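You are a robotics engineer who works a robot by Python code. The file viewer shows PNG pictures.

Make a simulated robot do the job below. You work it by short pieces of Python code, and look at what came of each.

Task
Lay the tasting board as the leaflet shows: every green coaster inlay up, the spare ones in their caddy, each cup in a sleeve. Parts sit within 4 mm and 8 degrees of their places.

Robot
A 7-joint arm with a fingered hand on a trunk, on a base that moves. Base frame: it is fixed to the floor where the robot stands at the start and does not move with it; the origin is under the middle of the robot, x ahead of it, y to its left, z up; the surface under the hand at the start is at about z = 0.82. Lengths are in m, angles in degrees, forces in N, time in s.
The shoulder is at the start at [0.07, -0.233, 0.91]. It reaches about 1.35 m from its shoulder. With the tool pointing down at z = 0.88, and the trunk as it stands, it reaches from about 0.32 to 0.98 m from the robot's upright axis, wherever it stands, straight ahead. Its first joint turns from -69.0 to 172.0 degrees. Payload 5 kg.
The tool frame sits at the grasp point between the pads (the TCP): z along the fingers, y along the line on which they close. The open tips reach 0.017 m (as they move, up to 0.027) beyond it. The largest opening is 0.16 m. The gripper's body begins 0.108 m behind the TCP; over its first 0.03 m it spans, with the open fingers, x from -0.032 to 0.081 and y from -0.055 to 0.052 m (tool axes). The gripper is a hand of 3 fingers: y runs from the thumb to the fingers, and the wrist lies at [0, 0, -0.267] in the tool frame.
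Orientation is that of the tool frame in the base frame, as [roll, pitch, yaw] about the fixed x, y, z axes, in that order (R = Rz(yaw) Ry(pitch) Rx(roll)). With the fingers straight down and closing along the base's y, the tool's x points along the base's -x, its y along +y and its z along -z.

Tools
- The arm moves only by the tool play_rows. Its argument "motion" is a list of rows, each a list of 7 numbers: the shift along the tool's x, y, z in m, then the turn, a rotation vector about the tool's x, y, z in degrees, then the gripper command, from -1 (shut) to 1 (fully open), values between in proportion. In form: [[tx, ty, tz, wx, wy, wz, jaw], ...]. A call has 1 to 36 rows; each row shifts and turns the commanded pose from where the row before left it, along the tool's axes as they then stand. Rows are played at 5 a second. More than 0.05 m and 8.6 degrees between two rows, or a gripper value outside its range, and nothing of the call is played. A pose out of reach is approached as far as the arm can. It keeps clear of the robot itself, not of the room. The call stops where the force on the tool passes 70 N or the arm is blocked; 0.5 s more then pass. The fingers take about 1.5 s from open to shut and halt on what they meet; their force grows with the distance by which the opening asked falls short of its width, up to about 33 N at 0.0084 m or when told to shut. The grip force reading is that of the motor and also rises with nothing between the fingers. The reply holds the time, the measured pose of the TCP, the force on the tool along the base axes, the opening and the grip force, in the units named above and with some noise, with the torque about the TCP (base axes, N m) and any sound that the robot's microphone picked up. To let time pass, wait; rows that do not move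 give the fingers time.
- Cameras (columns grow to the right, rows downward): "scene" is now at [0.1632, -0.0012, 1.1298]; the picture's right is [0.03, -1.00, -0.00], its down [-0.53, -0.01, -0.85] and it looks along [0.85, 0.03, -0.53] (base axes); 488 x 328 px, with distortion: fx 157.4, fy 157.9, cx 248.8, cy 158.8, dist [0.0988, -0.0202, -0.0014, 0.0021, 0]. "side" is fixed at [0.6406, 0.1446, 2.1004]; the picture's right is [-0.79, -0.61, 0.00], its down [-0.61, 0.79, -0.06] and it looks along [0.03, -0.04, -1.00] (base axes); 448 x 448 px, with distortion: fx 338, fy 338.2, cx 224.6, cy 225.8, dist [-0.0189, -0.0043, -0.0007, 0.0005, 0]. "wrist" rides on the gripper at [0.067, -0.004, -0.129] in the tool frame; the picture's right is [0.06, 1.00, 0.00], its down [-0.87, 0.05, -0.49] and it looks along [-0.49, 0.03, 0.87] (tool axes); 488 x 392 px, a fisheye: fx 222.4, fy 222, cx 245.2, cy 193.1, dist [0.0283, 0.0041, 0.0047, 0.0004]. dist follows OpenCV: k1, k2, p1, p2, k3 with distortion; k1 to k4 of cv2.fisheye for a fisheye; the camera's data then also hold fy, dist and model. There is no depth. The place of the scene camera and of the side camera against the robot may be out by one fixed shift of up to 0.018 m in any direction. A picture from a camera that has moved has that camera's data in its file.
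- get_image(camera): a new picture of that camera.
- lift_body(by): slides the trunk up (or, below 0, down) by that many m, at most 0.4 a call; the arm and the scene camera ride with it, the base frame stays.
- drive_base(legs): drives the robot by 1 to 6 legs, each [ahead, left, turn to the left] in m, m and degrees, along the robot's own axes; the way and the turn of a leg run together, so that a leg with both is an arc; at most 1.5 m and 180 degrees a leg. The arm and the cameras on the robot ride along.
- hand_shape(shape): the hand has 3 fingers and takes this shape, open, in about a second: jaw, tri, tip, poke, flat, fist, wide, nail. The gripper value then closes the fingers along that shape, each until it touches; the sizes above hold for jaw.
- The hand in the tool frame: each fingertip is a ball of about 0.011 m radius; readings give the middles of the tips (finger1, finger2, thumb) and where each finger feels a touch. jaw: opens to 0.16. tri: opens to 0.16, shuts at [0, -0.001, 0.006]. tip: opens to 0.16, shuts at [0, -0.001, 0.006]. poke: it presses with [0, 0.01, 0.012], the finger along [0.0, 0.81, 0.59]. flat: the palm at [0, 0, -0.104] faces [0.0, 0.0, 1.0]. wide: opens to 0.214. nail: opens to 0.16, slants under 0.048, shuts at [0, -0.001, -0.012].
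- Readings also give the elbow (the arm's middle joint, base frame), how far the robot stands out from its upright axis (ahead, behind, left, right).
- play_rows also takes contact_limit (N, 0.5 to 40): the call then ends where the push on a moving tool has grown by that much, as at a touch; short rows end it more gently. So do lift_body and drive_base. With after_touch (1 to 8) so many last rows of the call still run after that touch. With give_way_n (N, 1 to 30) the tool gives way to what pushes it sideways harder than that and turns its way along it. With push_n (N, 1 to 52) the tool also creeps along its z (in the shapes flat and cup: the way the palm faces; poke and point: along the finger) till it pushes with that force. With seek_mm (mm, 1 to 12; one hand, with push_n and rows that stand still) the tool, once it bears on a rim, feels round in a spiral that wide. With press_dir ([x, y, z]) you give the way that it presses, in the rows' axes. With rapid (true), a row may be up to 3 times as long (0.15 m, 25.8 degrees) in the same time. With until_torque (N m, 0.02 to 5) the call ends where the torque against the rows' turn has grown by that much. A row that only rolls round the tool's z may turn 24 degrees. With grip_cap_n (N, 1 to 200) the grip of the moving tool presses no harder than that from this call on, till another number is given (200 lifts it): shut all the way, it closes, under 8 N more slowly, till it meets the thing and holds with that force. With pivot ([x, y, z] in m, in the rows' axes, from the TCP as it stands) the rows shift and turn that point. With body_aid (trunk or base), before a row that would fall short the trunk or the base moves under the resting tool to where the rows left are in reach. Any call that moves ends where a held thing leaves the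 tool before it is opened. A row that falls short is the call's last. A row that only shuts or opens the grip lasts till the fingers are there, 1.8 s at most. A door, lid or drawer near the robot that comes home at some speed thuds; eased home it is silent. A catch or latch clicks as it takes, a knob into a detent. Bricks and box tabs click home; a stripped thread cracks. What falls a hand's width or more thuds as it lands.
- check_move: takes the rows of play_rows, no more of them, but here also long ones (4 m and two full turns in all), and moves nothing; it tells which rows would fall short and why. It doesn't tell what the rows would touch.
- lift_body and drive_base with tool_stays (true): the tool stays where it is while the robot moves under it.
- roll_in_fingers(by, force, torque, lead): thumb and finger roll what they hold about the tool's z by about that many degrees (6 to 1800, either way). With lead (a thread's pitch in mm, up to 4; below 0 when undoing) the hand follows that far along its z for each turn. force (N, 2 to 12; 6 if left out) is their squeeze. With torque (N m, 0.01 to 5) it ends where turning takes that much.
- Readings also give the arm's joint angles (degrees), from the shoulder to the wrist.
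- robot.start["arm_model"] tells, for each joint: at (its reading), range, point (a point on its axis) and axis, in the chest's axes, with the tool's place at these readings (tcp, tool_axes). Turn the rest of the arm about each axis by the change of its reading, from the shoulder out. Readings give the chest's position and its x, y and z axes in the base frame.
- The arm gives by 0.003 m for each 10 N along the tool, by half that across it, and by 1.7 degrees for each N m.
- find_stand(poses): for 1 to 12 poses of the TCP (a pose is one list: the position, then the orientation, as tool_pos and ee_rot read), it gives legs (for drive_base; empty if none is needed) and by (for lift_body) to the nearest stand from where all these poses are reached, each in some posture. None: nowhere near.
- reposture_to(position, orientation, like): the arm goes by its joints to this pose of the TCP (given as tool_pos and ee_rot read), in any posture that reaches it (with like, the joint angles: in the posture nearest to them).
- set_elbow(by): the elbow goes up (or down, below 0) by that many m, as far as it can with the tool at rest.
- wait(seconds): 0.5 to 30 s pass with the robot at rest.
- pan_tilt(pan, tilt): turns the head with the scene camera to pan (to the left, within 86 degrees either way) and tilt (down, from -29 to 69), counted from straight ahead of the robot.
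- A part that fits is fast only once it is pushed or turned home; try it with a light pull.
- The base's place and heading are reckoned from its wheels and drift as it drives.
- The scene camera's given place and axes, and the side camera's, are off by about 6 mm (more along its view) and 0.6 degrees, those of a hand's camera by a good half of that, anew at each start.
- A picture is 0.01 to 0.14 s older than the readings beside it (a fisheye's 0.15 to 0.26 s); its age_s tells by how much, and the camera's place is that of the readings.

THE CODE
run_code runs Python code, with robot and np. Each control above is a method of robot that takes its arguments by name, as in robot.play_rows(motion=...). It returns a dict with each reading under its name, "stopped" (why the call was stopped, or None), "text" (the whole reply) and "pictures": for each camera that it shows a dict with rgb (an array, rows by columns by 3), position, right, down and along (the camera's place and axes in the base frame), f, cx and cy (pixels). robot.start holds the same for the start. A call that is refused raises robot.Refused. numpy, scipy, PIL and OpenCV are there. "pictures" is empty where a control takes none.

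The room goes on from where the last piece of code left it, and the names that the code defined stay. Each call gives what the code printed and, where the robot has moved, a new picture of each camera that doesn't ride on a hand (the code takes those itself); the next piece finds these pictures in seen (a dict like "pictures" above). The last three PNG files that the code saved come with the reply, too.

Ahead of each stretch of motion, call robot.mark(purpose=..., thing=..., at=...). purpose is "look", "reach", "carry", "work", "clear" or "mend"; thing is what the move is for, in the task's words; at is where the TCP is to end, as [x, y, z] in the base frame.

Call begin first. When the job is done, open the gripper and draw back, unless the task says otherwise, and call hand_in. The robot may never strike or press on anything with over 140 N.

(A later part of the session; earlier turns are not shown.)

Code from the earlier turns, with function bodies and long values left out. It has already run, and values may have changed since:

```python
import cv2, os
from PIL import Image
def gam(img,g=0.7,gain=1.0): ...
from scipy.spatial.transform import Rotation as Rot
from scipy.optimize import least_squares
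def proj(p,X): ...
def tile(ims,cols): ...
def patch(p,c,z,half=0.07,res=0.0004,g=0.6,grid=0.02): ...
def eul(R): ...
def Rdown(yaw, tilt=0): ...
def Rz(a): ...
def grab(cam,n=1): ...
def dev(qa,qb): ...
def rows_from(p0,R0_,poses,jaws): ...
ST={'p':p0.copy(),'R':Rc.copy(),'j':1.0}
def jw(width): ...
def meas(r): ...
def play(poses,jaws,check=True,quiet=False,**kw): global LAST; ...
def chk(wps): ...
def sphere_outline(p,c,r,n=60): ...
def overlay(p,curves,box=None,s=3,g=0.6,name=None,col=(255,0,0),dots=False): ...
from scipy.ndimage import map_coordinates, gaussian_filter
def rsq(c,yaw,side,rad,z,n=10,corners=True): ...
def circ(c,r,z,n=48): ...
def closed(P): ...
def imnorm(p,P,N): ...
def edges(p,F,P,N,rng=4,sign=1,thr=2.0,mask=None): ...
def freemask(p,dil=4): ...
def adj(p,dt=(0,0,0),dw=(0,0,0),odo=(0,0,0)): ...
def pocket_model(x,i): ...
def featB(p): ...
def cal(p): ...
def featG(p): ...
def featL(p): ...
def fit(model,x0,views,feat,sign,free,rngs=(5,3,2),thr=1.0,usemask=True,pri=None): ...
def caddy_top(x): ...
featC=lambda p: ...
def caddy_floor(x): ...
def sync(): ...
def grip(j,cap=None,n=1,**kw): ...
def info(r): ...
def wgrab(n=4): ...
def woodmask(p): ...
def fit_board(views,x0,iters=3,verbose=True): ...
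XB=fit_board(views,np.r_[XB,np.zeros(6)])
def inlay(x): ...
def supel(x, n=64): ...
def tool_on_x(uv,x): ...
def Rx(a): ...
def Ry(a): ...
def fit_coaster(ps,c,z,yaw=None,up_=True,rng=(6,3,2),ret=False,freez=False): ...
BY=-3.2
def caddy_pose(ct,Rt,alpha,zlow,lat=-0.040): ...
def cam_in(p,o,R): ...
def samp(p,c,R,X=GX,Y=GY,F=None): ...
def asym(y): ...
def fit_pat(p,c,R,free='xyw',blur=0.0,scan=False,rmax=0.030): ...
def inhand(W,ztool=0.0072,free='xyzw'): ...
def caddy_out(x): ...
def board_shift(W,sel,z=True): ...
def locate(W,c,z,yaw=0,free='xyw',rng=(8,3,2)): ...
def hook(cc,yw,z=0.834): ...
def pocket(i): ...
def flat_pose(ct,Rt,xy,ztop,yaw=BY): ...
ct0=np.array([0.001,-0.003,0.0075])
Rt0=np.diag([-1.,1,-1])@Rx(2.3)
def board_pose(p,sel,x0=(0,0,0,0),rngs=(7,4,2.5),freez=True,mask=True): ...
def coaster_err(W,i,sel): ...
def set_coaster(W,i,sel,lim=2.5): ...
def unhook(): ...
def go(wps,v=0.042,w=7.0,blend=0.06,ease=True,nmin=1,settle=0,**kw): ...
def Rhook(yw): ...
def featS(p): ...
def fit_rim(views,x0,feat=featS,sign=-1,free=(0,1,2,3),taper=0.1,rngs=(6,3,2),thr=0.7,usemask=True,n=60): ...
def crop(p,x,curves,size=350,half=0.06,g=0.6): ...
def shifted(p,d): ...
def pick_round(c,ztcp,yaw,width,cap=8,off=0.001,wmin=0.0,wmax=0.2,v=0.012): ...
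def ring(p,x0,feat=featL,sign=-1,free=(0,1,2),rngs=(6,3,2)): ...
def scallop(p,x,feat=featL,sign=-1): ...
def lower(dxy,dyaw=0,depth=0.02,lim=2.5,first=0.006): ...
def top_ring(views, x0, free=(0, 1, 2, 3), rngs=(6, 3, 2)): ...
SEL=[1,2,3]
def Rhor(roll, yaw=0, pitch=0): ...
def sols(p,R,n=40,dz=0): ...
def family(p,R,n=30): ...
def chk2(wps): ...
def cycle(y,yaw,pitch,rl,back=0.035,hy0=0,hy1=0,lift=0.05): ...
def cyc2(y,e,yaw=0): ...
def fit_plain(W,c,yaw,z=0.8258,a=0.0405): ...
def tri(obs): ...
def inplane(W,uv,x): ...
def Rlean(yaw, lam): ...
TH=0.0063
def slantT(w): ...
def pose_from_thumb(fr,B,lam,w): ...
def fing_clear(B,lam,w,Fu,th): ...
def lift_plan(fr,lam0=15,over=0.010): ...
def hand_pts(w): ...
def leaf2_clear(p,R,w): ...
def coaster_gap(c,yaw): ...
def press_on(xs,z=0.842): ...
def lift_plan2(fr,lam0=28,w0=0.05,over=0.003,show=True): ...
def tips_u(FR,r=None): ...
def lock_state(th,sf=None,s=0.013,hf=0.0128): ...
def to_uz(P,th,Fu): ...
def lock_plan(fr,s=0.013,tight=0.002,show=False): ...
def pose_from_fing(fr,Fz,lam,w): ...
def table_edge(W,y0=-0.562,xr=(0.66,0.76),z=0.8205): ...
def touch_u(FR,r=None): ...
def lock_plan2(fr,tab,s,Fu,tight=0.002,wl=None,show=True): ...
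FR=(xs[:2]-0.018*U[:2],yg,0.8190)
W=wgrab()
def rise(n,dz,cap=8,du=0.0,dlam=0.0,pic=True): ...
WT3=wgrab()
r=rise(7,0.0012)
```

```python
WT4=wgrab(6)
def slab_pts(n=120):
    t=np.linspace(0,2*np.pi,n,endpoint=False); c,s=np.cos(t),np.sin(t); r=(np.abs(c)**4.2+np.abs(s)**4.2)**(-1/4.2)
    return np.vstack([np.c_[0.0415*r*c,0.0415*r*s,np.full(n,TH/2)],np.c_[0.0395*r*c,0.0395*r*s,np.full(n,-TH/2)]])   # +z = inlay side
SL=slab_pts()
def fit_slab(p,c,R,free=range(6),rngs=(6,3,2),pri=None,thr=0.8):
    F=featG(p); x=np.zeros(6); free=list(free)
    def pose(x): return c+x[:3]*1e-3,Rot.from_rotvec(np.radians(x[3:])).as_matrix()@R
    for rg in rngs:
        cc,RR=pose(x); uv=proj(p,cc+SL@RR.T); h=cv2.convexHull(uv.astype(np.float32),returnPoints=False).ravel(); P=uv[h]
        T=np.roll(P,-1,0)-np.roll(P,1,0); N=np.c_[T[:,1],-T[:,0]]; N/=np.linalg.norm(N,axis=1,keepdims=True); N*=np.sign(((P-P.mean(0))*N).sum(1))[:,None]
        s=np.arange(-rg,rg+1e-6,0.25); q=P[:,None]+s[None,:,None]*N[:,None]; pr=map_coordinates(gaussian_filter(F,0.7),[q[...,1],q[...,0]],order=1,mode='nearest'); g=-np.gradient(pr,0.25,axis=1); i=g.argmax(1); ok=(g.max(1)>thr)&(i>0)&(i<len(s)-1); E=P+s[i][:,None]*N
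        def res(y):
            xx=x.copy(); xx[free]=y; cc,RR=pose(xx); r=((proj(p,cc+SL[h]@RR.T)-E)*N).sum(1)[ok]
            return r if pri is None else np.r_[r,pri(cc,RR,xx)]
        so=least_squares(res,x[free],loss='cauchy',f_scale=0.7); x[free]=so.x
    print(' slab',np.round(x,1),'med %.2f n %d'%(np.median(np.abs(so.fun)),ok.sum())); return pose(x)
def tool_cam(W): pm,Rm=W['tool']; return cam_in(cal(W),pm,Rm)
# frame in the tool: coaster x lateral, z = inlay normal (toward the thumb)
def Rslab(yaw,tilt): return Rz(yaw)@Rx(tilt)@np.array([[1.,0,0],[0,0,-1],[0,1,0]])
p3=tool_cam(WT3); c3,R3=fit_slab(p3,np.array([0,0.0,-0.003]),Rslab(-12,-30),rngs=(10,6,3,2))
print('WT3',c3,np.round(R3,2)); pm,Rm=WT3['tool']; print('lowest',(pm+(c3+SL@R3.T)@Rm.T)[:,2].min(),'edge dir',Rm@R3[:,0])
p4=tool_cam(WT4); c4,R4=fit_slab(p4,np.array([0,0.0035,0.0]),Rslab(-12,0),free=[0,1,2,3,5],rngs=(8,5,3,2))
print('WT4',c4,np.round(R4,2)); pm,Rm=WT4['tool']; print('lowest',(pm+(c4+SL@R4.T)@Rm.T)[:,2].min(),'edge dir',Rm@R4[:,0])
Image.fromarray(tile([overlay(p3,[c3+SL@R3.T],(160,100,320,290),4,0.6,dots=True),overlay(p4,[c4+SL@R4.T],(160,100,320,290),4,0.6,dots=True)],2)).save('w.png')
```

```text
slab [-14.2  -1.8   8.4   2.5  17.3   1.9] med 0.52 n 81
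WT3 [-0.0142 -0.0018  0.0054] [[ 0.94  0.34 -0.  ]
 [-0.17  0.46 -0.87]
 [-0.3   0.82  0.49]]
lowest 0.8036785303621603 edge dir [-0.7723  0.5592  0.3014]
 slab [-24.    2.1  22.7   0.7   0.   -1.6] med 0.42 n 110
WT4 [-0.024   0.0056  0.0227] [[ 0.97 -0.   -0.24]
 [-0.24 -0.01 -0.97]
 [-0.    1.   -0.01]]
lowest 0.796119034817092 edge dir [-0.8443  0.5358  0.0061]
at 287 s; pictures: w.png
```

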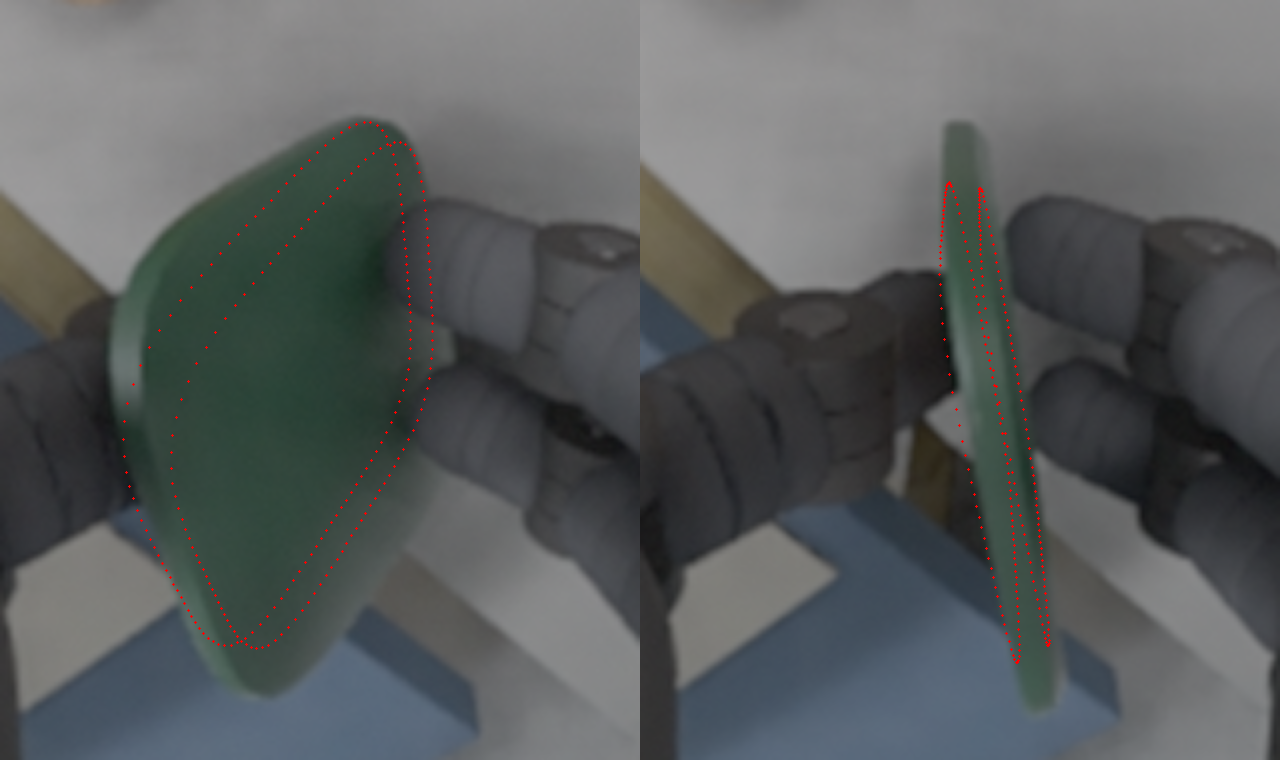

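```python
_fg=featG
def fit_slab2(p,*a,**k):
    global featG
    featG=lambda q: np.clip(_fg(q),0,16)
    try: return fit_slab(p,*a,**k)
    finally: featG=_fg
pm,Rm=WT3['tool']
pri=lambda cc,RR,xx: np.array([((pm+(cc+SL@RR.T)@Rm.T)[:,2].min()-0.8195)*3e3,(Rm@RR[:,0])[2]*100])
c3,R3=fit_slab2(p3,np.array([-0.001,-0.004,-0.003]),Rslab(-12,-30),rngs=(10,6,4,3,2),pri=pri)
print('WT3',c3,np.round(R3,2)); print('lowest',(pm+(c3+SL@R3.T)@Rm.T)[:,2].min(),'edge dir',Rm@R3[:,0])
def ends(c,R,p):
    uv=proj(p,c+SL@R.T); return uv[:,1].min(),uv[:,1].max()
R4=Rslab(-13,-1.5); n4=R4[:,2]; c0=np.array([0,0.0032,0.0])
so=least_squares(lambda v:np.array(ends(c0+v[0]*R4[:,0]+v[1]*R4[:,1],R4,p4))-[130.3,277.7],[0,0],x_scale=1e-3); c4=c0+so.x[0]*R4[:,0]+so.x[1]*R4[:,1]
print('WT4',c4,so.fun); pm4,Rm4=WT4['tool']; print('lowest',(pm4+(c4+SL@R4.T)@Rm4.T)[:,2].min())
Image.fromarray(tile([overlay(p3,[c3+SL@R3.T],(160,100,320,290),4,0.6,dots=True),overlay(p4,[c4+SL@R4.T],(160,100,320,290),4,0.6,dots=True)],2)).save('w.png')
```

```text
slab [-7.5  3.9 -2.9  0.6  0.7 -0.3] med 0.24 n 74
WT3 [-0.0085 -0.0001 -0.0059] [[ 0.98  0.12 -0.18]
 [-0.21  0.48 -0.85]
 [-0.01  0.87  0.49]]
lowest 0.8194449540201312 edge dir [-0.8329  0.5532  0.0169]
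WT4 [-0.005   0.0042 -0.0049] [0. 0.]
lowest 0.8235431352514241
at 287 s; pictures: w.png
```

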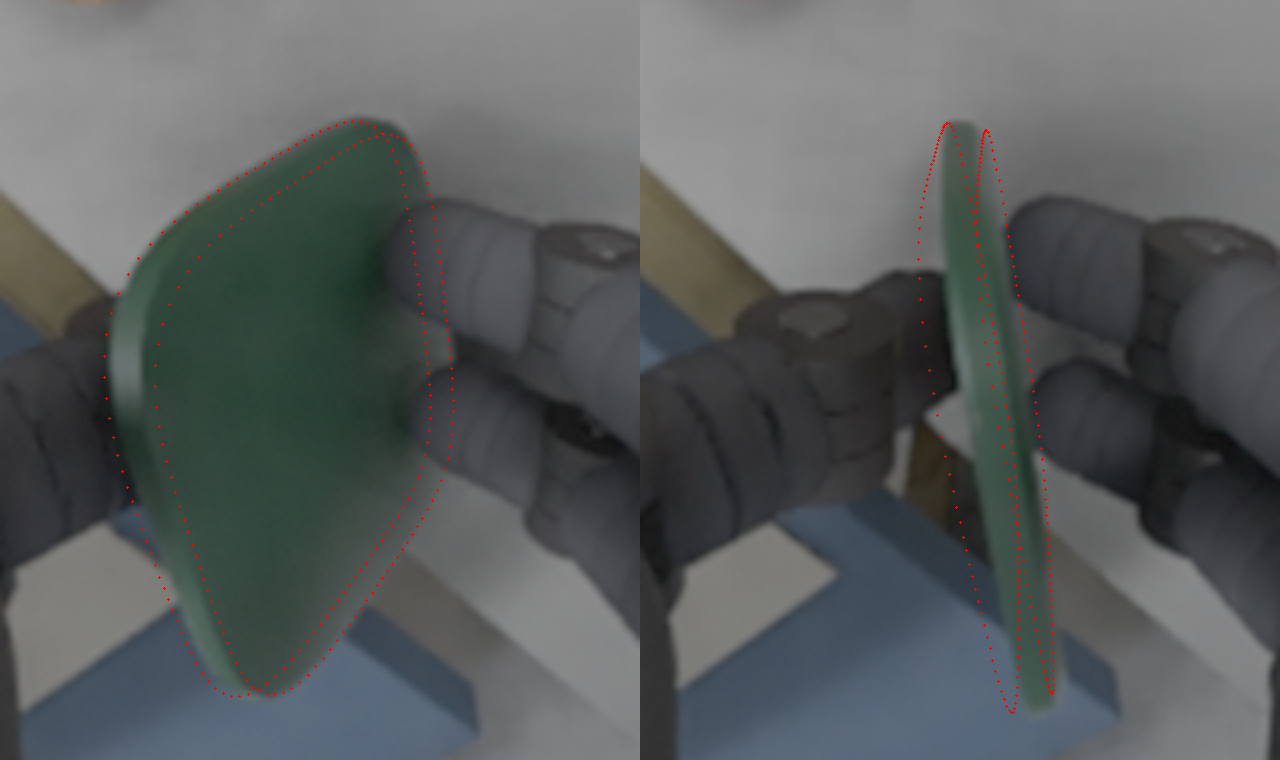

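```python
def featLin(p):
    f=p['f32']; return (f[...,1]-0.5*(f[...,0]+f[...,2]))
def fit_slab3(p,ft,*a,**k):
    global featG
    featG=ft
    try: return fit_slab(p,*a,**k)
    finally: featG=_fg
pm,Rm=WT3['tool']
for nm,ft in (('dark',lambda q:-featL(q)),('lin',lambda q:3*featLin(q))):
    for wz in (3e3,0):
        pri=lambda cc,RR,xx: np.array([((pm+(cc+SL@RR.T)@Rm.T)[:,2].min()-0.8195)*wz,(Rm@RR[:,0])[2]*100])
        c_,R_=fit_slab3(p3,ft,c3,R3,rngs=(2.5,2),pri=pri); print(nm,wz,c_,'lowest %.4f'%(pm+(c_+SL@R_.T)@Rm.T)[:,2].min(),np.round(R_[:,2],2))
# edge-on: orientation so that the camera lies in the plane
best=None
for yw in np.arange(-14,-9,0.5):
    for tl in np.arange(-2,6,0.5):
        R_=Rslab(yw,tl); n=R_[:,2]; c_=np.array([0,0.0034,0.003]); 
        e=abs((p4['position']-c_)@n)*1e3+abs((np.array([0.0129,0.0038,0.0049])-np.array([-0.0173,0.0097,0.0049]))@n)*1e3
        if best is None or e<best[0]: best=(e,yw,tl)
print(best); R4=Rslab(best[1],best[2]); c0=np.array([0,0.0034,0.003])
F=featLin(p4); print([round(float(F[y,238:243].max()),1) for y in range(126,136)],[round(float(F[y,258:263].max()),1) for y in range(272,283)])
so=least_squares(lambda v:np.array(ends(c0+v[0]*R4[:,0]+v[1]*R4[:,1],R4,p4))-[130.0,277.5],[0,0],x_scale=1e-3); c4=c0+so.x[0]*R4[:,0]+so.x[1]*R4[:,1]
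print('WT4',c4,'lowest',(pm4+(c4+SL@R4.T)@Rm4.T)[:,2].min())
Image.fromarray(overlay(p4,[c4+SL@R4.T],(180,110,320,290),5,0.6,dots=True)).save('w.png')
```

```text
slab [-0.1 -0.3 -0.  -0.6  1.  -0.4] med 0.31 n 79
dark 3000.0 [-0.0085 -0.0004 -0.006 ] lowest 0.8195 [-0.18 -0.84  0.51]
 slab [ 0.1 -0.4 -0.5 -0.4  0.8  0.2] med 0.36 n 82
dark 0 [-0.0084 -0.0006 -0.0065] lowest 0.8200 [-0.17 -0.85  0.5 ]
 slab [-0.5  0.5  1.9  0.  -1.  -0.4] med 0.31 n 106
lin 3000.0 [-0.0089  0.0003 -0.004 ] lowest 0.8176 [-0.19 -0.85  0.49]
 slab [-0.5  0.5  1.9 -0.  -1.  -0.5] med 0.32 n 105
lin 0 [-0.009   0.0003 -0.004 ] lowest 0.8176 [-0.19 -0.85  0.49]
(np.float64(0.2927537977373896), np.float64(-11.0), np.float64(3.0))
[-0.2, -0.2, -0.3, 0.7, 2.4, 4.0, 5.3, 6.2, 6.8, 7.4] [12.2, 11.3, 11.2, 11.0, 9.6, 7.7, 4.8, 2.0, -0.4, -1.5, -1.7]
WT4 [-0.0047  0.0047 -0.005 ] lowest 0.8240422283526123
at 287 s; pictures: w.png
```

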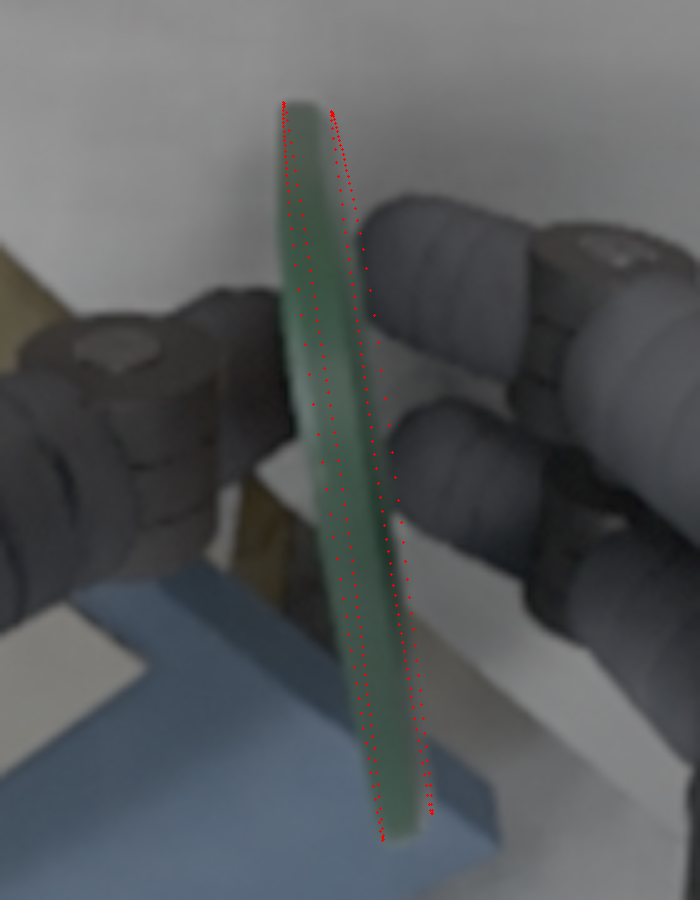

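```python
Rin=Rslab(-11,1.5); cin=np.array([-0.0072,0.0048,-0.005]); FOOT=np.array([0,0.0395,-TH/2])
def lay_pose(pc,yaw,cin,Rin,lam=-18,uf=-0.033,z=0.8355):
    Rc=Rlean(yaw,lam)@Rslab(0,0); R=Rc@Rin.T; U=Rz(yaw)@[0,1,0]
    return np.r_[pc[:2],z]+uf*U-R@(cin+Rin@FOOT),R
pl,Rl=lay_pose(pocket(2),BY,cin,Rin); print(pl,eul(Rl),SEL)
robot.mark(purpose='carry',thing='green coaster, to front pocket f3',at=list(np.round(pl,4)))
sync(); p=ST['p'].copy()
r=go([([p[0]-0.01,p[1]+0.015,0.975],Rdown(-35)),([0.62,-0.365,0.975],Rl),(pl+[0,0,0.04],),(pl+[0,0,0.012],)],v=0.03,blend=0.05,settle=2); print(r['fingertips'],r.get('touch'))
W=wgrab(); WLy=W; v,TB=board_pose(cal(W),SEL)
pm,Rm=W['tool']
o=overlay(cal(W),[pm+(cin+SL@Rin.T)@Rm.T]+[TB(pocket_model(XB,i)[0]) for i in (1,2,3)],(60,40,440,330),2.6,0.7,'w.png',dots=True)
```

```text
[ 0.5834 -0.3484  0.8702] [-163.7871    3.1065  166.2426] [1, 2, 3]
t292.0 stop: None pos [ 0.5816 -0.3467  0.8806] dp(mm) [-1.8  1.7 -1.6] dR [0.3 0.2 0.2] F [-0.6, 0.9, 0.1] w 0.0102 gf 7.5 q [  72  104 -112  107  -58  -21   40]
[[0.0154, 0.0122, 0.0055], [-0.0147, 0.0191, 0.0047], [0.0003, -0.0102, 0.0034]] [[0.0126, 0.004, 0.0044], [-0.0166, 0.0104, 0.0054], [0.0016, -0.0006, 0.0046]]
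 board dx,dy,dyaw,dz [ 0.9  -0.97 -0.02 -1.11] med 0.18 58
at 292 s; pictures: scene, side, w.png
```

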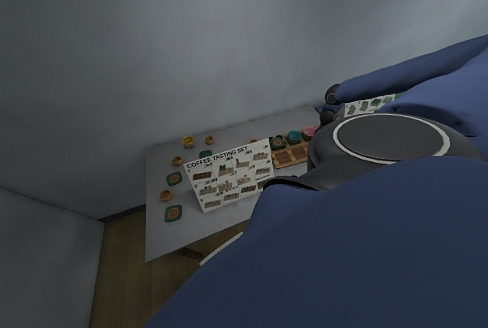

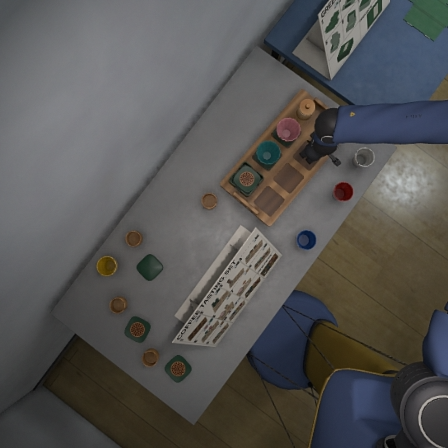

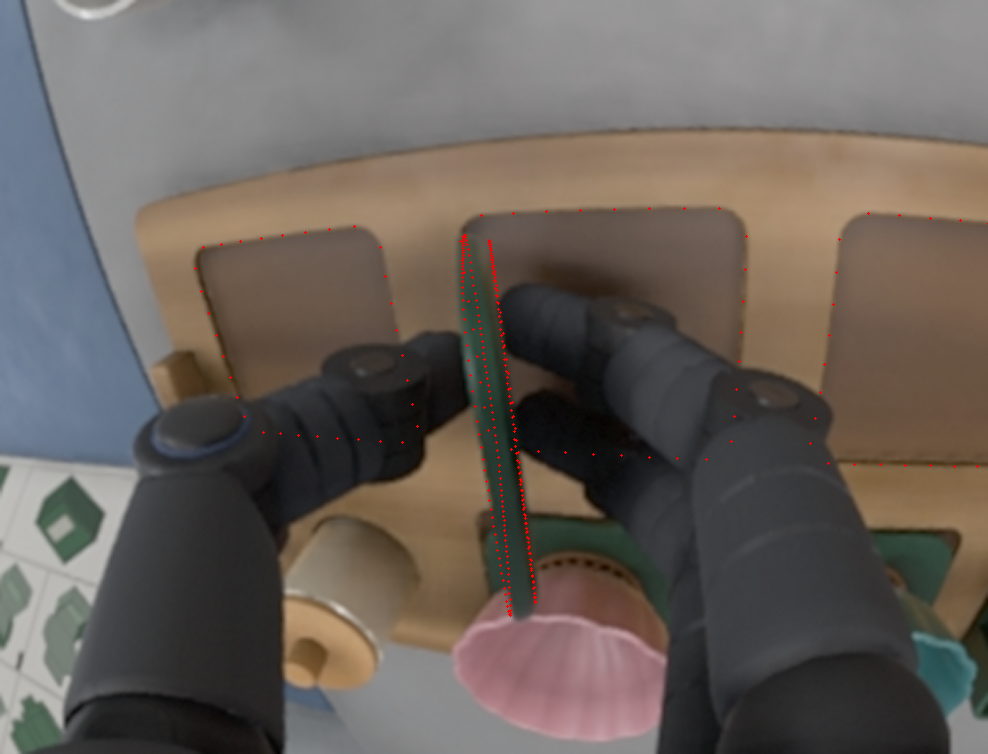

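```python
pk=TB(np.r_[pocket(2),0.8375]); yl=BY+v[2]
pl,Rl=lay_pose(pk,yl,cin,Rin,uf=-0.032); sync()
r=go([(pl+[0,0,0.005],Rl),(pl+[0,0,-0.006],)],v=0.003,blend=0.002,ease=False,contact_limit=2); print(r['fingertips'],r.get('touch'))
FL=(pk[:2],yl,0.8372); tips_u(FL)
pm,Rm=meas(r); print('foot',pm+Rm@(cin+Rin@FOOT))
W=wgrab(); o=overlay(cal(W),[pm+(cin+SL@Rin.T)@Rm.T]+[TB(pocket_model(XB,i)[0]) for i in (1,2,3)],(140,80,380,300),4,0.7,'w.png',dots=True)
```

```text
t294.0 stop: stopped in row 6: the force on the tool changed by as much as was asked; the commanded pose now lies on the row's line, as far along as the tool got pos [ 0.5849 -0.3494  0.8663] dp(mm) [ 0.6 -1.1  2.1] dR [ 0.3 -0.3  0.2] F [-0.1, 0.3, 0.2] w 0.0089 gf 8.2 q [  71  103 -113  106  -56  -21   40]
[[0.0149, 0.011, 0.0056], [-0.0147, 0.0198, 0.0061], [0.0003, -0.0102, 0.0034]] [[0.0137, 0.004, 0.0036], [-0.0169, 0.0115, 0.0047], [0.0015, -0.0001, 0.004]]
 u,z,lat [-17.   19.9 -19.9]
 u,z,lat [-14.1  18.7  10.9]
 u,z,lat [-39.   28.6  -9.5]
foot [ 0.5928 -0.3542  0.8316]
at 294 s; pictures: scene, side, w.png
```

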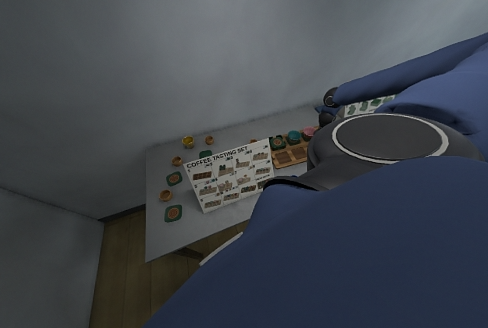

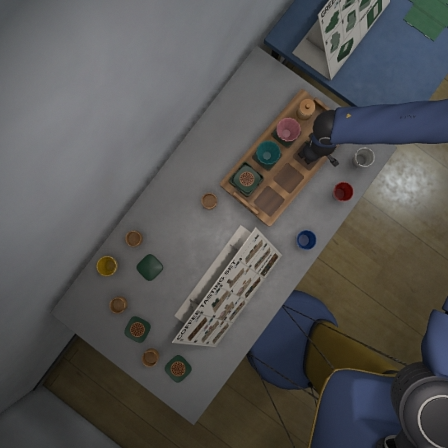

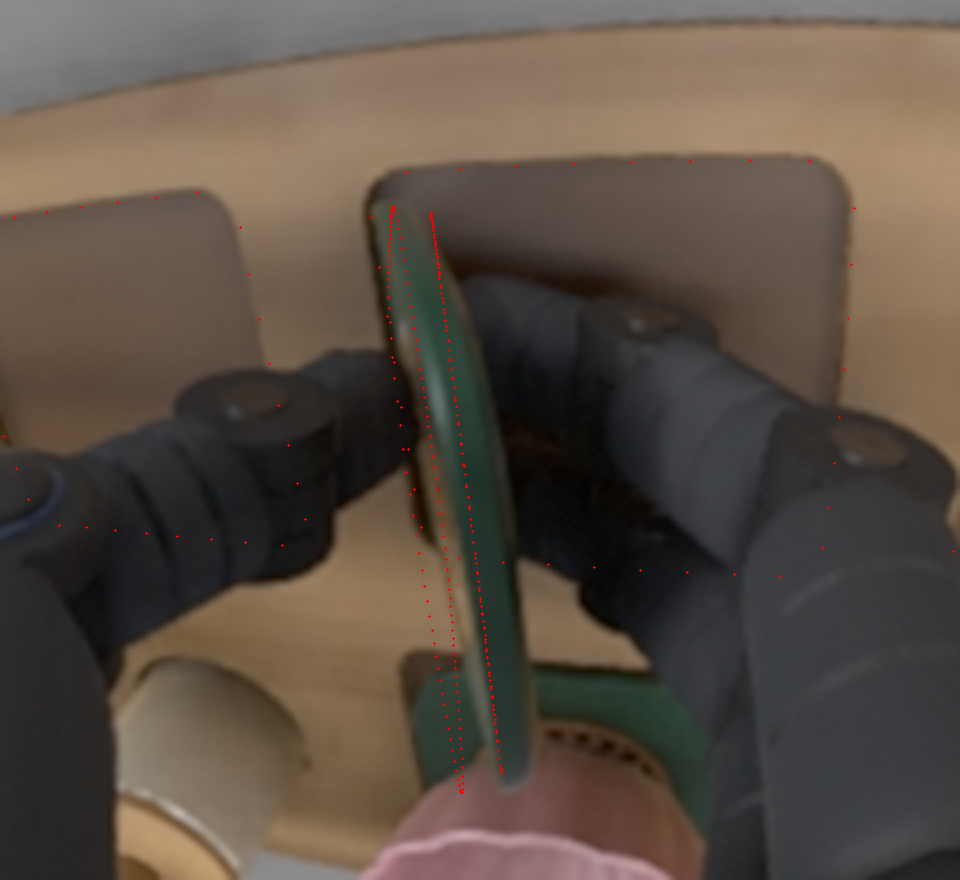

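```python
def pose_two(fr,T,F,dyaw=0,lat=0):
    T=np.array(T)*1e-3; F=np.array(F)*1e-3; d=F-T; lam=np.degrees(np.arctan2(d[1],d[0]))+0.6*0.087/np.hypot(*d)*0; w=np.hypot(*d)-0.021
    C,yaw,zt=fr; U=Rz(yaw)@[0,1,0]; X=Rz(yaw)@[1,0,0]; R=Rz(dyaw)@Rlean(yaw,lam); M=(T+F)/2
    return np.r_[C,zt]+M[0]*U+[0,0,M[1]]+lat*X-R@np.array([0,-0.0008,0.0055]),R,jw(w)
LAY=[((-43,27),(-11,17),6),((-48,23),(-4,14.5),2),((-51,20),(4,13.5),0),((-52,19),(13,13),0),((-53,18),(23,13),0),((-53,18),(32,13),0),((-53,18),(40,13),0),((-53,18),(46,13),0),((-53,18),(51,13),0),((-54,18),(55,13),0),((-55,18),(58,13),0)]
seq=[pose_two(FL,T,F,dy,-0.006) for T,F,dy in LAY]
print(ST['p'],seq[0][0],seq[-1][0])
robot.mark(purpose='carry',thing='green coaster, lay it down in front pocket f3',at=list(np.round(seq[-1][0],4)))
sync(); r=play([(a,b) for a,b,c in seq],[c for a,b,c in seq]); print(r['fingertips'],r.get('touch'),r['text'].split('\n')[-1]); tips_u(FL)
W=wgrab(); WLd=W; v,TB=board_pose(cal(W),SEL)
Image.fromarray(gam(cv2.resize(W['f32'][60:300,100:400],None,fx=3,fy=3,interpolation=cv2.INTER_CUBIC).clip(0,255),0.7)).save('w.png')
```

```text
[ 0.5849 -0.3494  0.8663] [ 0.5862 -0.3456  0.8642] [ 0.588  -0.3185  0.8582]
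Traceback (most recent call last):
  File "code147", line 9, in <module>
    sync(); r=play([(a,b) for a,b,c in seq],[c for a,b,c in seq]); print(r['fingertips'],r.get('touch'),r['text'].split('\n')[-1]); tips_u(FL)
              ~~~~^^^^^^^^^^^^^^^^^^^^^^^^^^^^^^^^^^^^^^^^^^^^^^^
  File "code13", line 38, in play
    r=robot.play_rows(motion=rows[i:i+36],**kw); LAST=r; LOG.append({k:v for k,v in r.items() if k!='pictures'})
Refused: row 1 steps farther than a row can; nothing moved
at 294 s; pictures: scene, side
```

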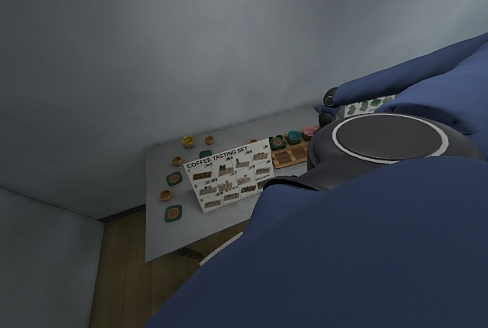

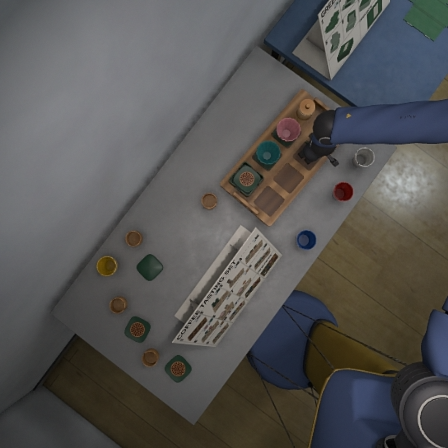

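```python
seq=[pose_two(FL,T,F,-dy,-0.006) for T,F,dy in LAY]
print(np.round(rows_from(ST['p'],ST['R'],[(a,b) for a,b,c in seq],[c for a,b,c in seq]),3)[:3])
r=play([(a,b) for a,b,c in seq],[c for a,b,c in seq]); print(r['fingertips'],r.get('touch'),r['text'].split('\n')[-1]); tips_u(FL)
W=wgrab(); WLd=W; v,TB=board_pose(cal(W),SEL)
Image.fromarray(gam(cv2.resize(W['f32'][60:300,100:400],None,fx=3,fy=3,interpolation=cv2.INTER_CUBIC).clip(0,255),0.7)).save('w.png')
```

```text
[[-0.001  0.005  0.001  1.327  1.909 -5.135 -0.843]
 [ 0.     0.001  0.003 -6.418 -0.978 -3.881 -0.702]
 [ 0.     0.002  0.001 -4.193 -0.307 -1.977 -0.57 ]]
t296.7 stop: None pos [ 0.5889 -0.319   0.8589] dp(mm) [ 0.9 -0.5  0.7] dR [-0.3 -0.1 -0.2] F [0.2, -1.7, 0.8] w 0.0963 gf 0.1 q [  70  105 -113  103  -49   -7   24]
[[0.0151, 0.0542, 0.007], [-0.0142, 0.0667, 0.0058], [-0.0002, -0.0578, 0.0048]] [[0.0166, 0.0573, 0.0185], None, None] head pan, tilt: [-45.0, 55.0]
 u,z,lat [ 55.9  12.  -20. ]
 u,z,lat [68.4 12.7  9.4]
 u,z,lat [-55.9  19.7  -5. ]
 board dx,dy,dyaw,dz [ 0.03  0.2   0.05 -0.94] med 0.19 30
at 297 s; pictures: scene, side, w.png
```

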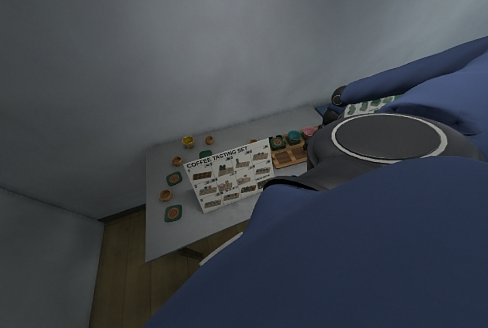

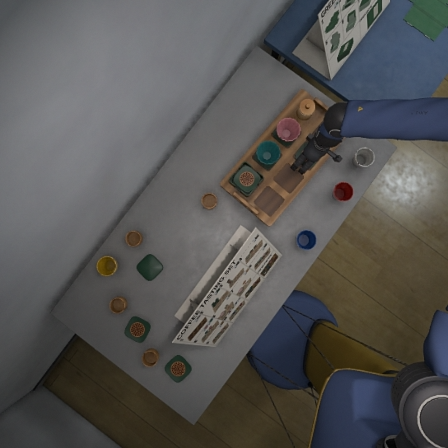

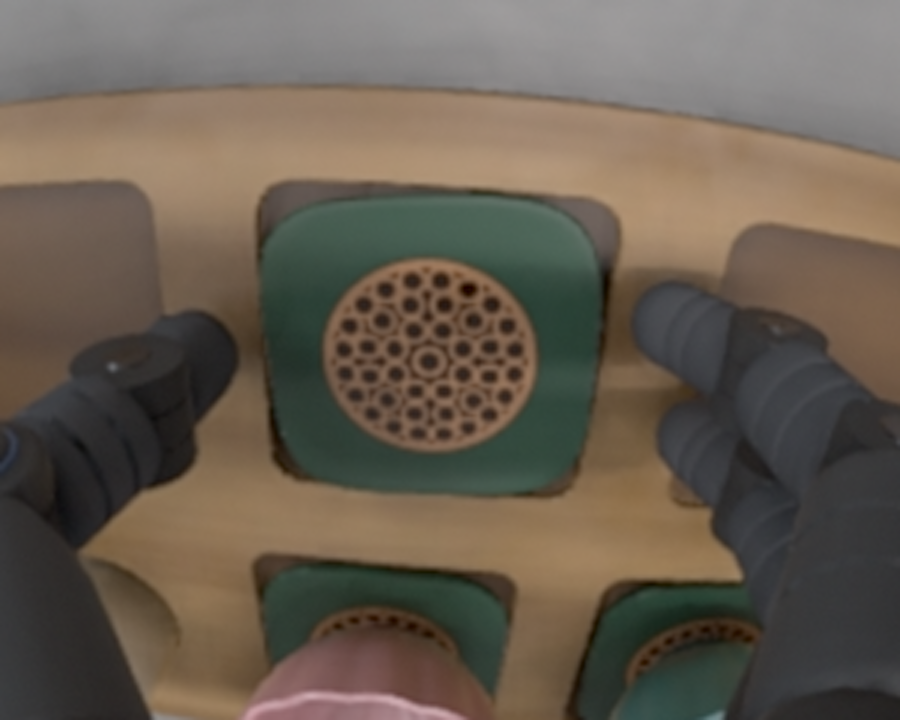

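```python
def placed_err(W,i,sel=None,TB=None,v=None):
    if TB is None: v,TB=board_pose(cal(W),sel or SEL)
    t=TB(np.r_[pocket(i),0.8425]); p=cal(W)
    xi,q=fit(inlay,[t[0],t[1],0.0276,t[2]],[p],featG,1,[0,1,2],rngs=(6,3,2))
    cc,R,sc=fit_pat(p,np.array([xi[0],xi[1],t[2]]),Rz(BY),'xyw',scan=True,blur=1.0)
    c2,R2,sc2=fit_pat(p,cc,R,'xyzwt',blur=1.0)
    ea=eul(R)[2]-BY-v[2]; print(' off mm',np.round((cc-t)*1e3,1),'yaw %.1f'%((ea+45)%90-45),sc,'| free',np.round((c2-t)*1e3,1),np.round(eul(R2),1),sc2); return cc,R
cc,Rc=placed_err(WLd,2,TB=TB,v=v)
xo,q=fit(supel,[cc[0],cc[1],BY,0.0414,4.2,0.8415],[cal(WLd)],featG,-1,[0,1,2],rngs=(4,2)); print(xo-[*TB(np.r_[pocket(2),0.84])[:2],BY,0,0,0],q)
o=overlay(cal(WLd),[supel(xo)[0],TB(pocket_model(XB,2)[0])],(170,105,320,240),6,0.7,'w.png',dots=True)
```

```text
off mm [-0.8 -0.1  0. ] yaw 4.4 0.943 | free [-0.1 -0.2 -1.5] [ 0.4 -0.1  1.3] 0.954
[-0.0014 -0.0002  2.5024  0.0414  4.2     0.8415] (0.67, 64)
at 297 s; pictures: w.png
```

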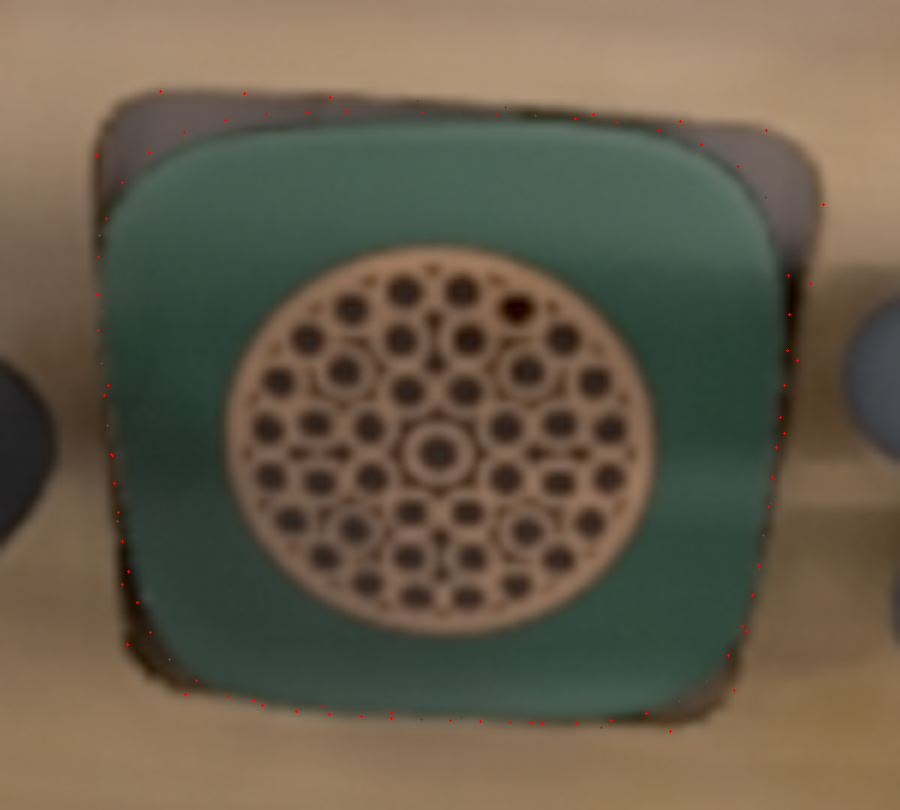

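```python
S=grab('side',4)
a=patch(cal(WLy),(0.62,-0.45),0.86,half=0.09,res=0.0003,g=0.7)
ims=[a]
for nm in ['WCc','WP','WF','WN','WPG','WA','WLd']:
    p=globals().get(nm)
    if isinstance(p,dict) and 'f32' in p: print(nm,p['position'])
b=patch(S,(0.68,-0.10),0.87,half=0.09,res=0.0003,g=0.7)
Image.fromarray(tile([a,b],2)).save('a.png')
Image.fromarray(tile([gam(cv2.resize(globals()[n]['f32'],None,fx=1.4,fy=1.4,interpolation=cv2.INTER_CUBIC).clip(0,255),0.7) for n in ['WP','WPG','WLd','WLy']],2)).save('b.png')
```

```text
WCc [0.4252 0.6085 1.013 ]
WP [ 0.6671 -0.0568  1.0102]
WF [ 0.7973 -0.2257  1.0427]
WN [ 0.7976 -0.229   0.9814]
WPG [ 0.4295 -0.2269  0.9961]
WA [0.8375 0.5996 0.9946]
WLd [ 0.5214 -0.3115  0.9877]
at 297 s; pictures: a.png, b.png
```

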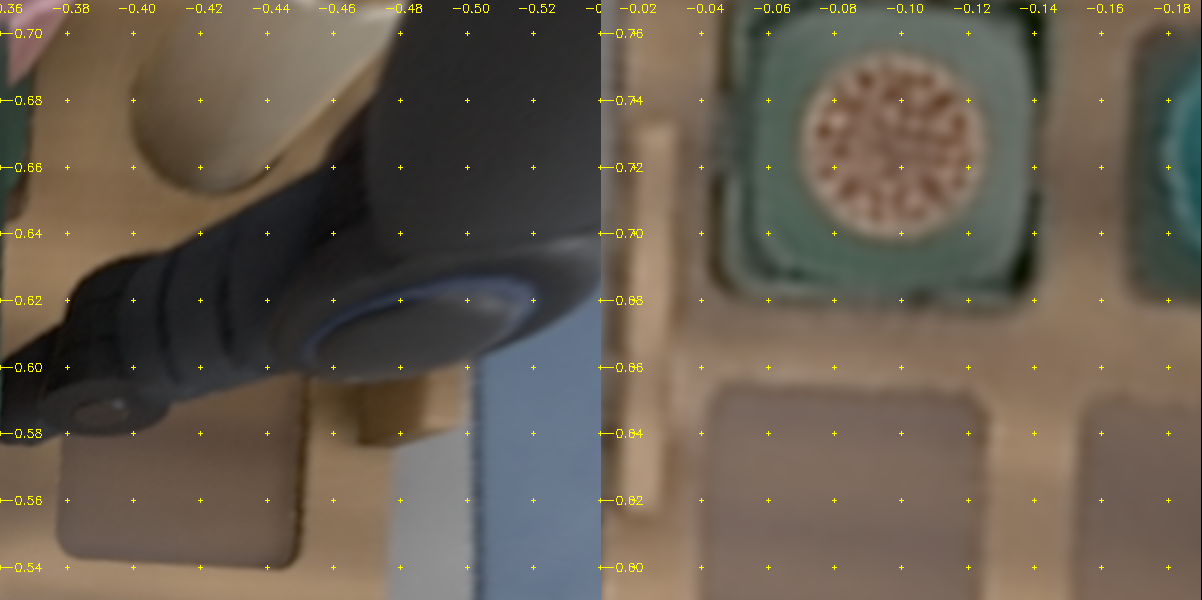

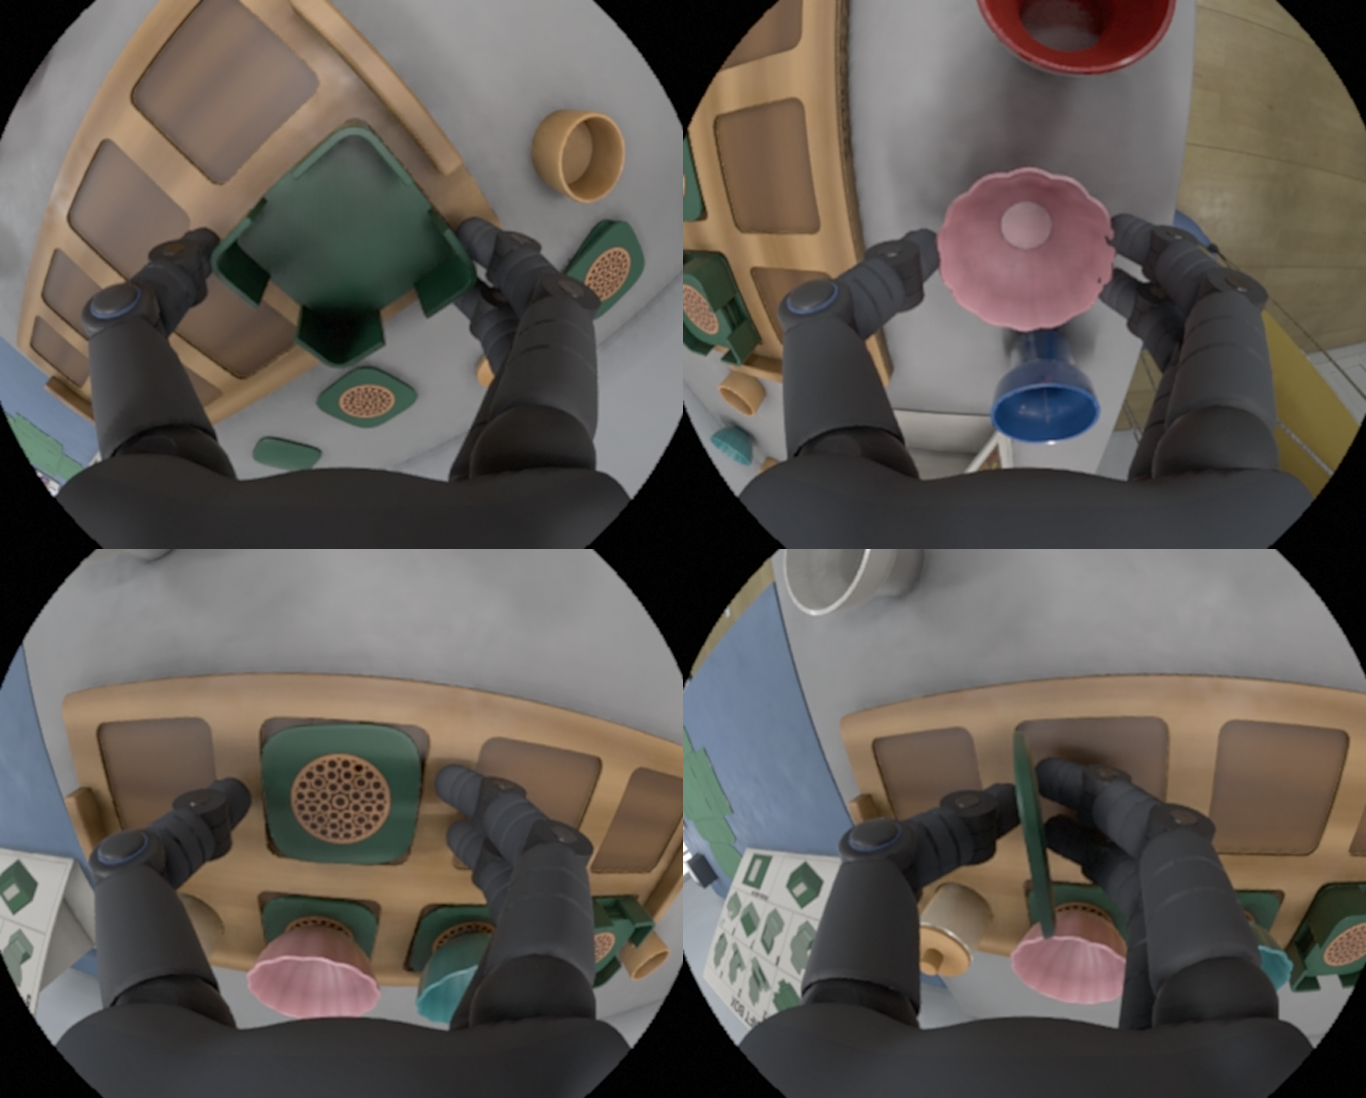

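```python
sync(); p=ST['p'].copy()
robot.mark(purpose='clear',thing='green coaster in f3',at=[0.595,-0.31,0.925])
r=go([(p+[0,0,0.02],),([0.595,-0.31,0.925],Rdown(0))],v=0.025,blend=0.015,ease=False,grip_cap_n=200)
robot.mark(purpose='reach',thing='green coaster',at=[0.700,0.583,0.834])
r=robot.hand_shape(shape='nail'); LAST=r; ST['j']=1.0; sync()
r=go([([0.70,-0.14,0.96],Rhook(25),jw(0.0665)),([0.77,0.05,0.96],Rhook(50)),([0.76,0.46,0.95],Rhook(95)),([0.700,0.583,0.915],Rhook(100)),([0.700,0.583,0.864],)],v=0.046,blend=0.07,settle=2)
W=wgrab(); WB2=W; cc,yw=locate(W,[0.700,0.583],0.8258,10)
Image.fromarray(gam(cv2.resize(W['f32'],None,fx=2,fy=2,interpolation=cv2.INTER_CUBIC).clip(0,255),0.7)).save('w.png')
```

```text
t297.7 stop: None pos [ 0.5945 -0.3113  0.9247] dp(mm) [-0.5 -1.3 -0.3] dR [-0.2 -0.2 -0. ] F [-0.3, -0.7, 0.1] w 0.0926 gf 0.0 q [  73  109 -107  106  -57   -4   20]
t304.4 stop: None pos [0.6974 0.5832 0.8617] dp(mm) [-2.6  0.2 -2.3] dR [0.1 0.3 0. ] F [0.1, -0.5, 0.8] w 0.0665 gf 0.1 q [  80   24 -107   91  -69   -9   -9]
 coaster [0.7021 0.5825 0.8258] [ 0.   0.  10.4] score 0.954 r 0.0274 (0.04, 40)
at 304 s; pictures: scene, side, w.png
```

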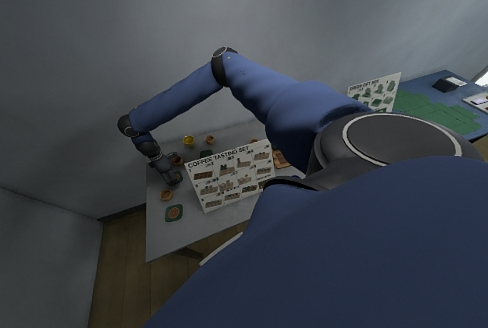

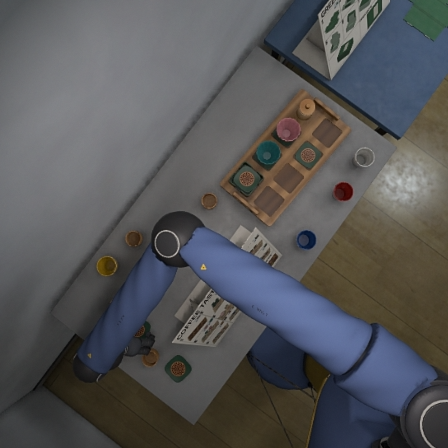

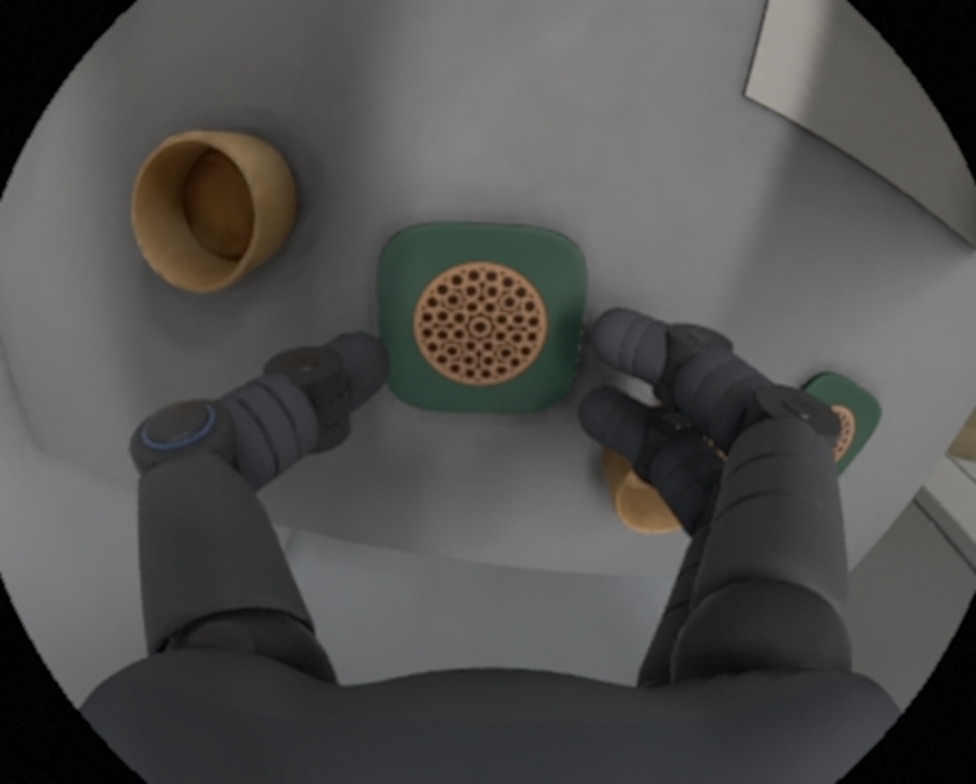

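```python
r=hook(cc,yw+90)
robot.mark(purpose='carry',thing='green coaster, to front pocket f4',at=list(np.round(np.r_[pocket(3),0.849],4)))
p=ST['p'].copy()
r=go([(p+[0,0,0.012],),(p+[0,0,0.035],)],v=0.008,blend=0.004,ease=False,settle=1); print(r['fingertips'],r.get('touch'))
W=wgrab(); ct,Rt=inhand(W,0.008,'xyzwt'); print(ct0,np.round(eul(Rt0),1),np.round(eul(Rt),1))
```

```text
t305.8 stop: None pos [0.7012 0.5815 0.8398] dp(mm) [ 0.3 -0.8  5.8] dR [-0.2 -0.   0.2] F [-2.2, -1.2, 7.7] w 0.0666 gf 0.2 q [  78   23 -108   89  -68  -10  -11]
  [[0.0152, 0.0438, 0.0012], [-0.0154, 0.0436, 0.002], [0.0001, -0.0452, 0.0013]] [[0.0148, 0.0406, 0.0119], [-0.0153, 0.0407, 0.0121], [-0.0002, -0.0414, 0.0109]]
t307.0 stop: None pos [0.7002 0.5813 0.8376] dp(mm) [-0.7 -1.   3.6] dR [ 0.1 -0.5  0.2] F [-1.8, 0.3, 3.8] w 0.061 gf 10.0 q [  78   23 -108   89  -68  -10  -11]
  [[0.0151, 0.0411, -0.0031], [-0.015, 0.0409, -0.003], [-0.0006, -0.0427, -0.0026]] [[0.0086, 0.0378, 0.0078], [-0.0095, 0.0383, 0.0087], [0.0037, -0.0445, 0.0106]] [-0.6, -0.25, 3.91]
t308.6 stop: None pos [0.7017 0.5816 0.8706] dp(mm) [ 0.8 -0.7  1.6] dR [-0.5  0.   0.2] F [-0.4, -0.2, 0.3] w 0.0605 gf 9.5 q [  80   24 -106   91  -70   -9   -9]
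[[0.0151, 0.0411, -0.0031], [-0.015, 0.0409, -0.003], [-0.0001, -0.0438, -0.0015]] [[0.009, 0.0384, 0.0099], [-0.0099, 0.0375, 0.0082], [0.0052, -0.0457, 0.012]]
 in hand (z-up frame): [  2.   -4.3 -10.6] [ 1.6  0.4 -0.3] 0.958
[ 0.001  -0.003   0.0075] [-177.7    0.  -180. ] [-178.4   -0.4 -179.7]
at 309 s; pictures: scene, side
```

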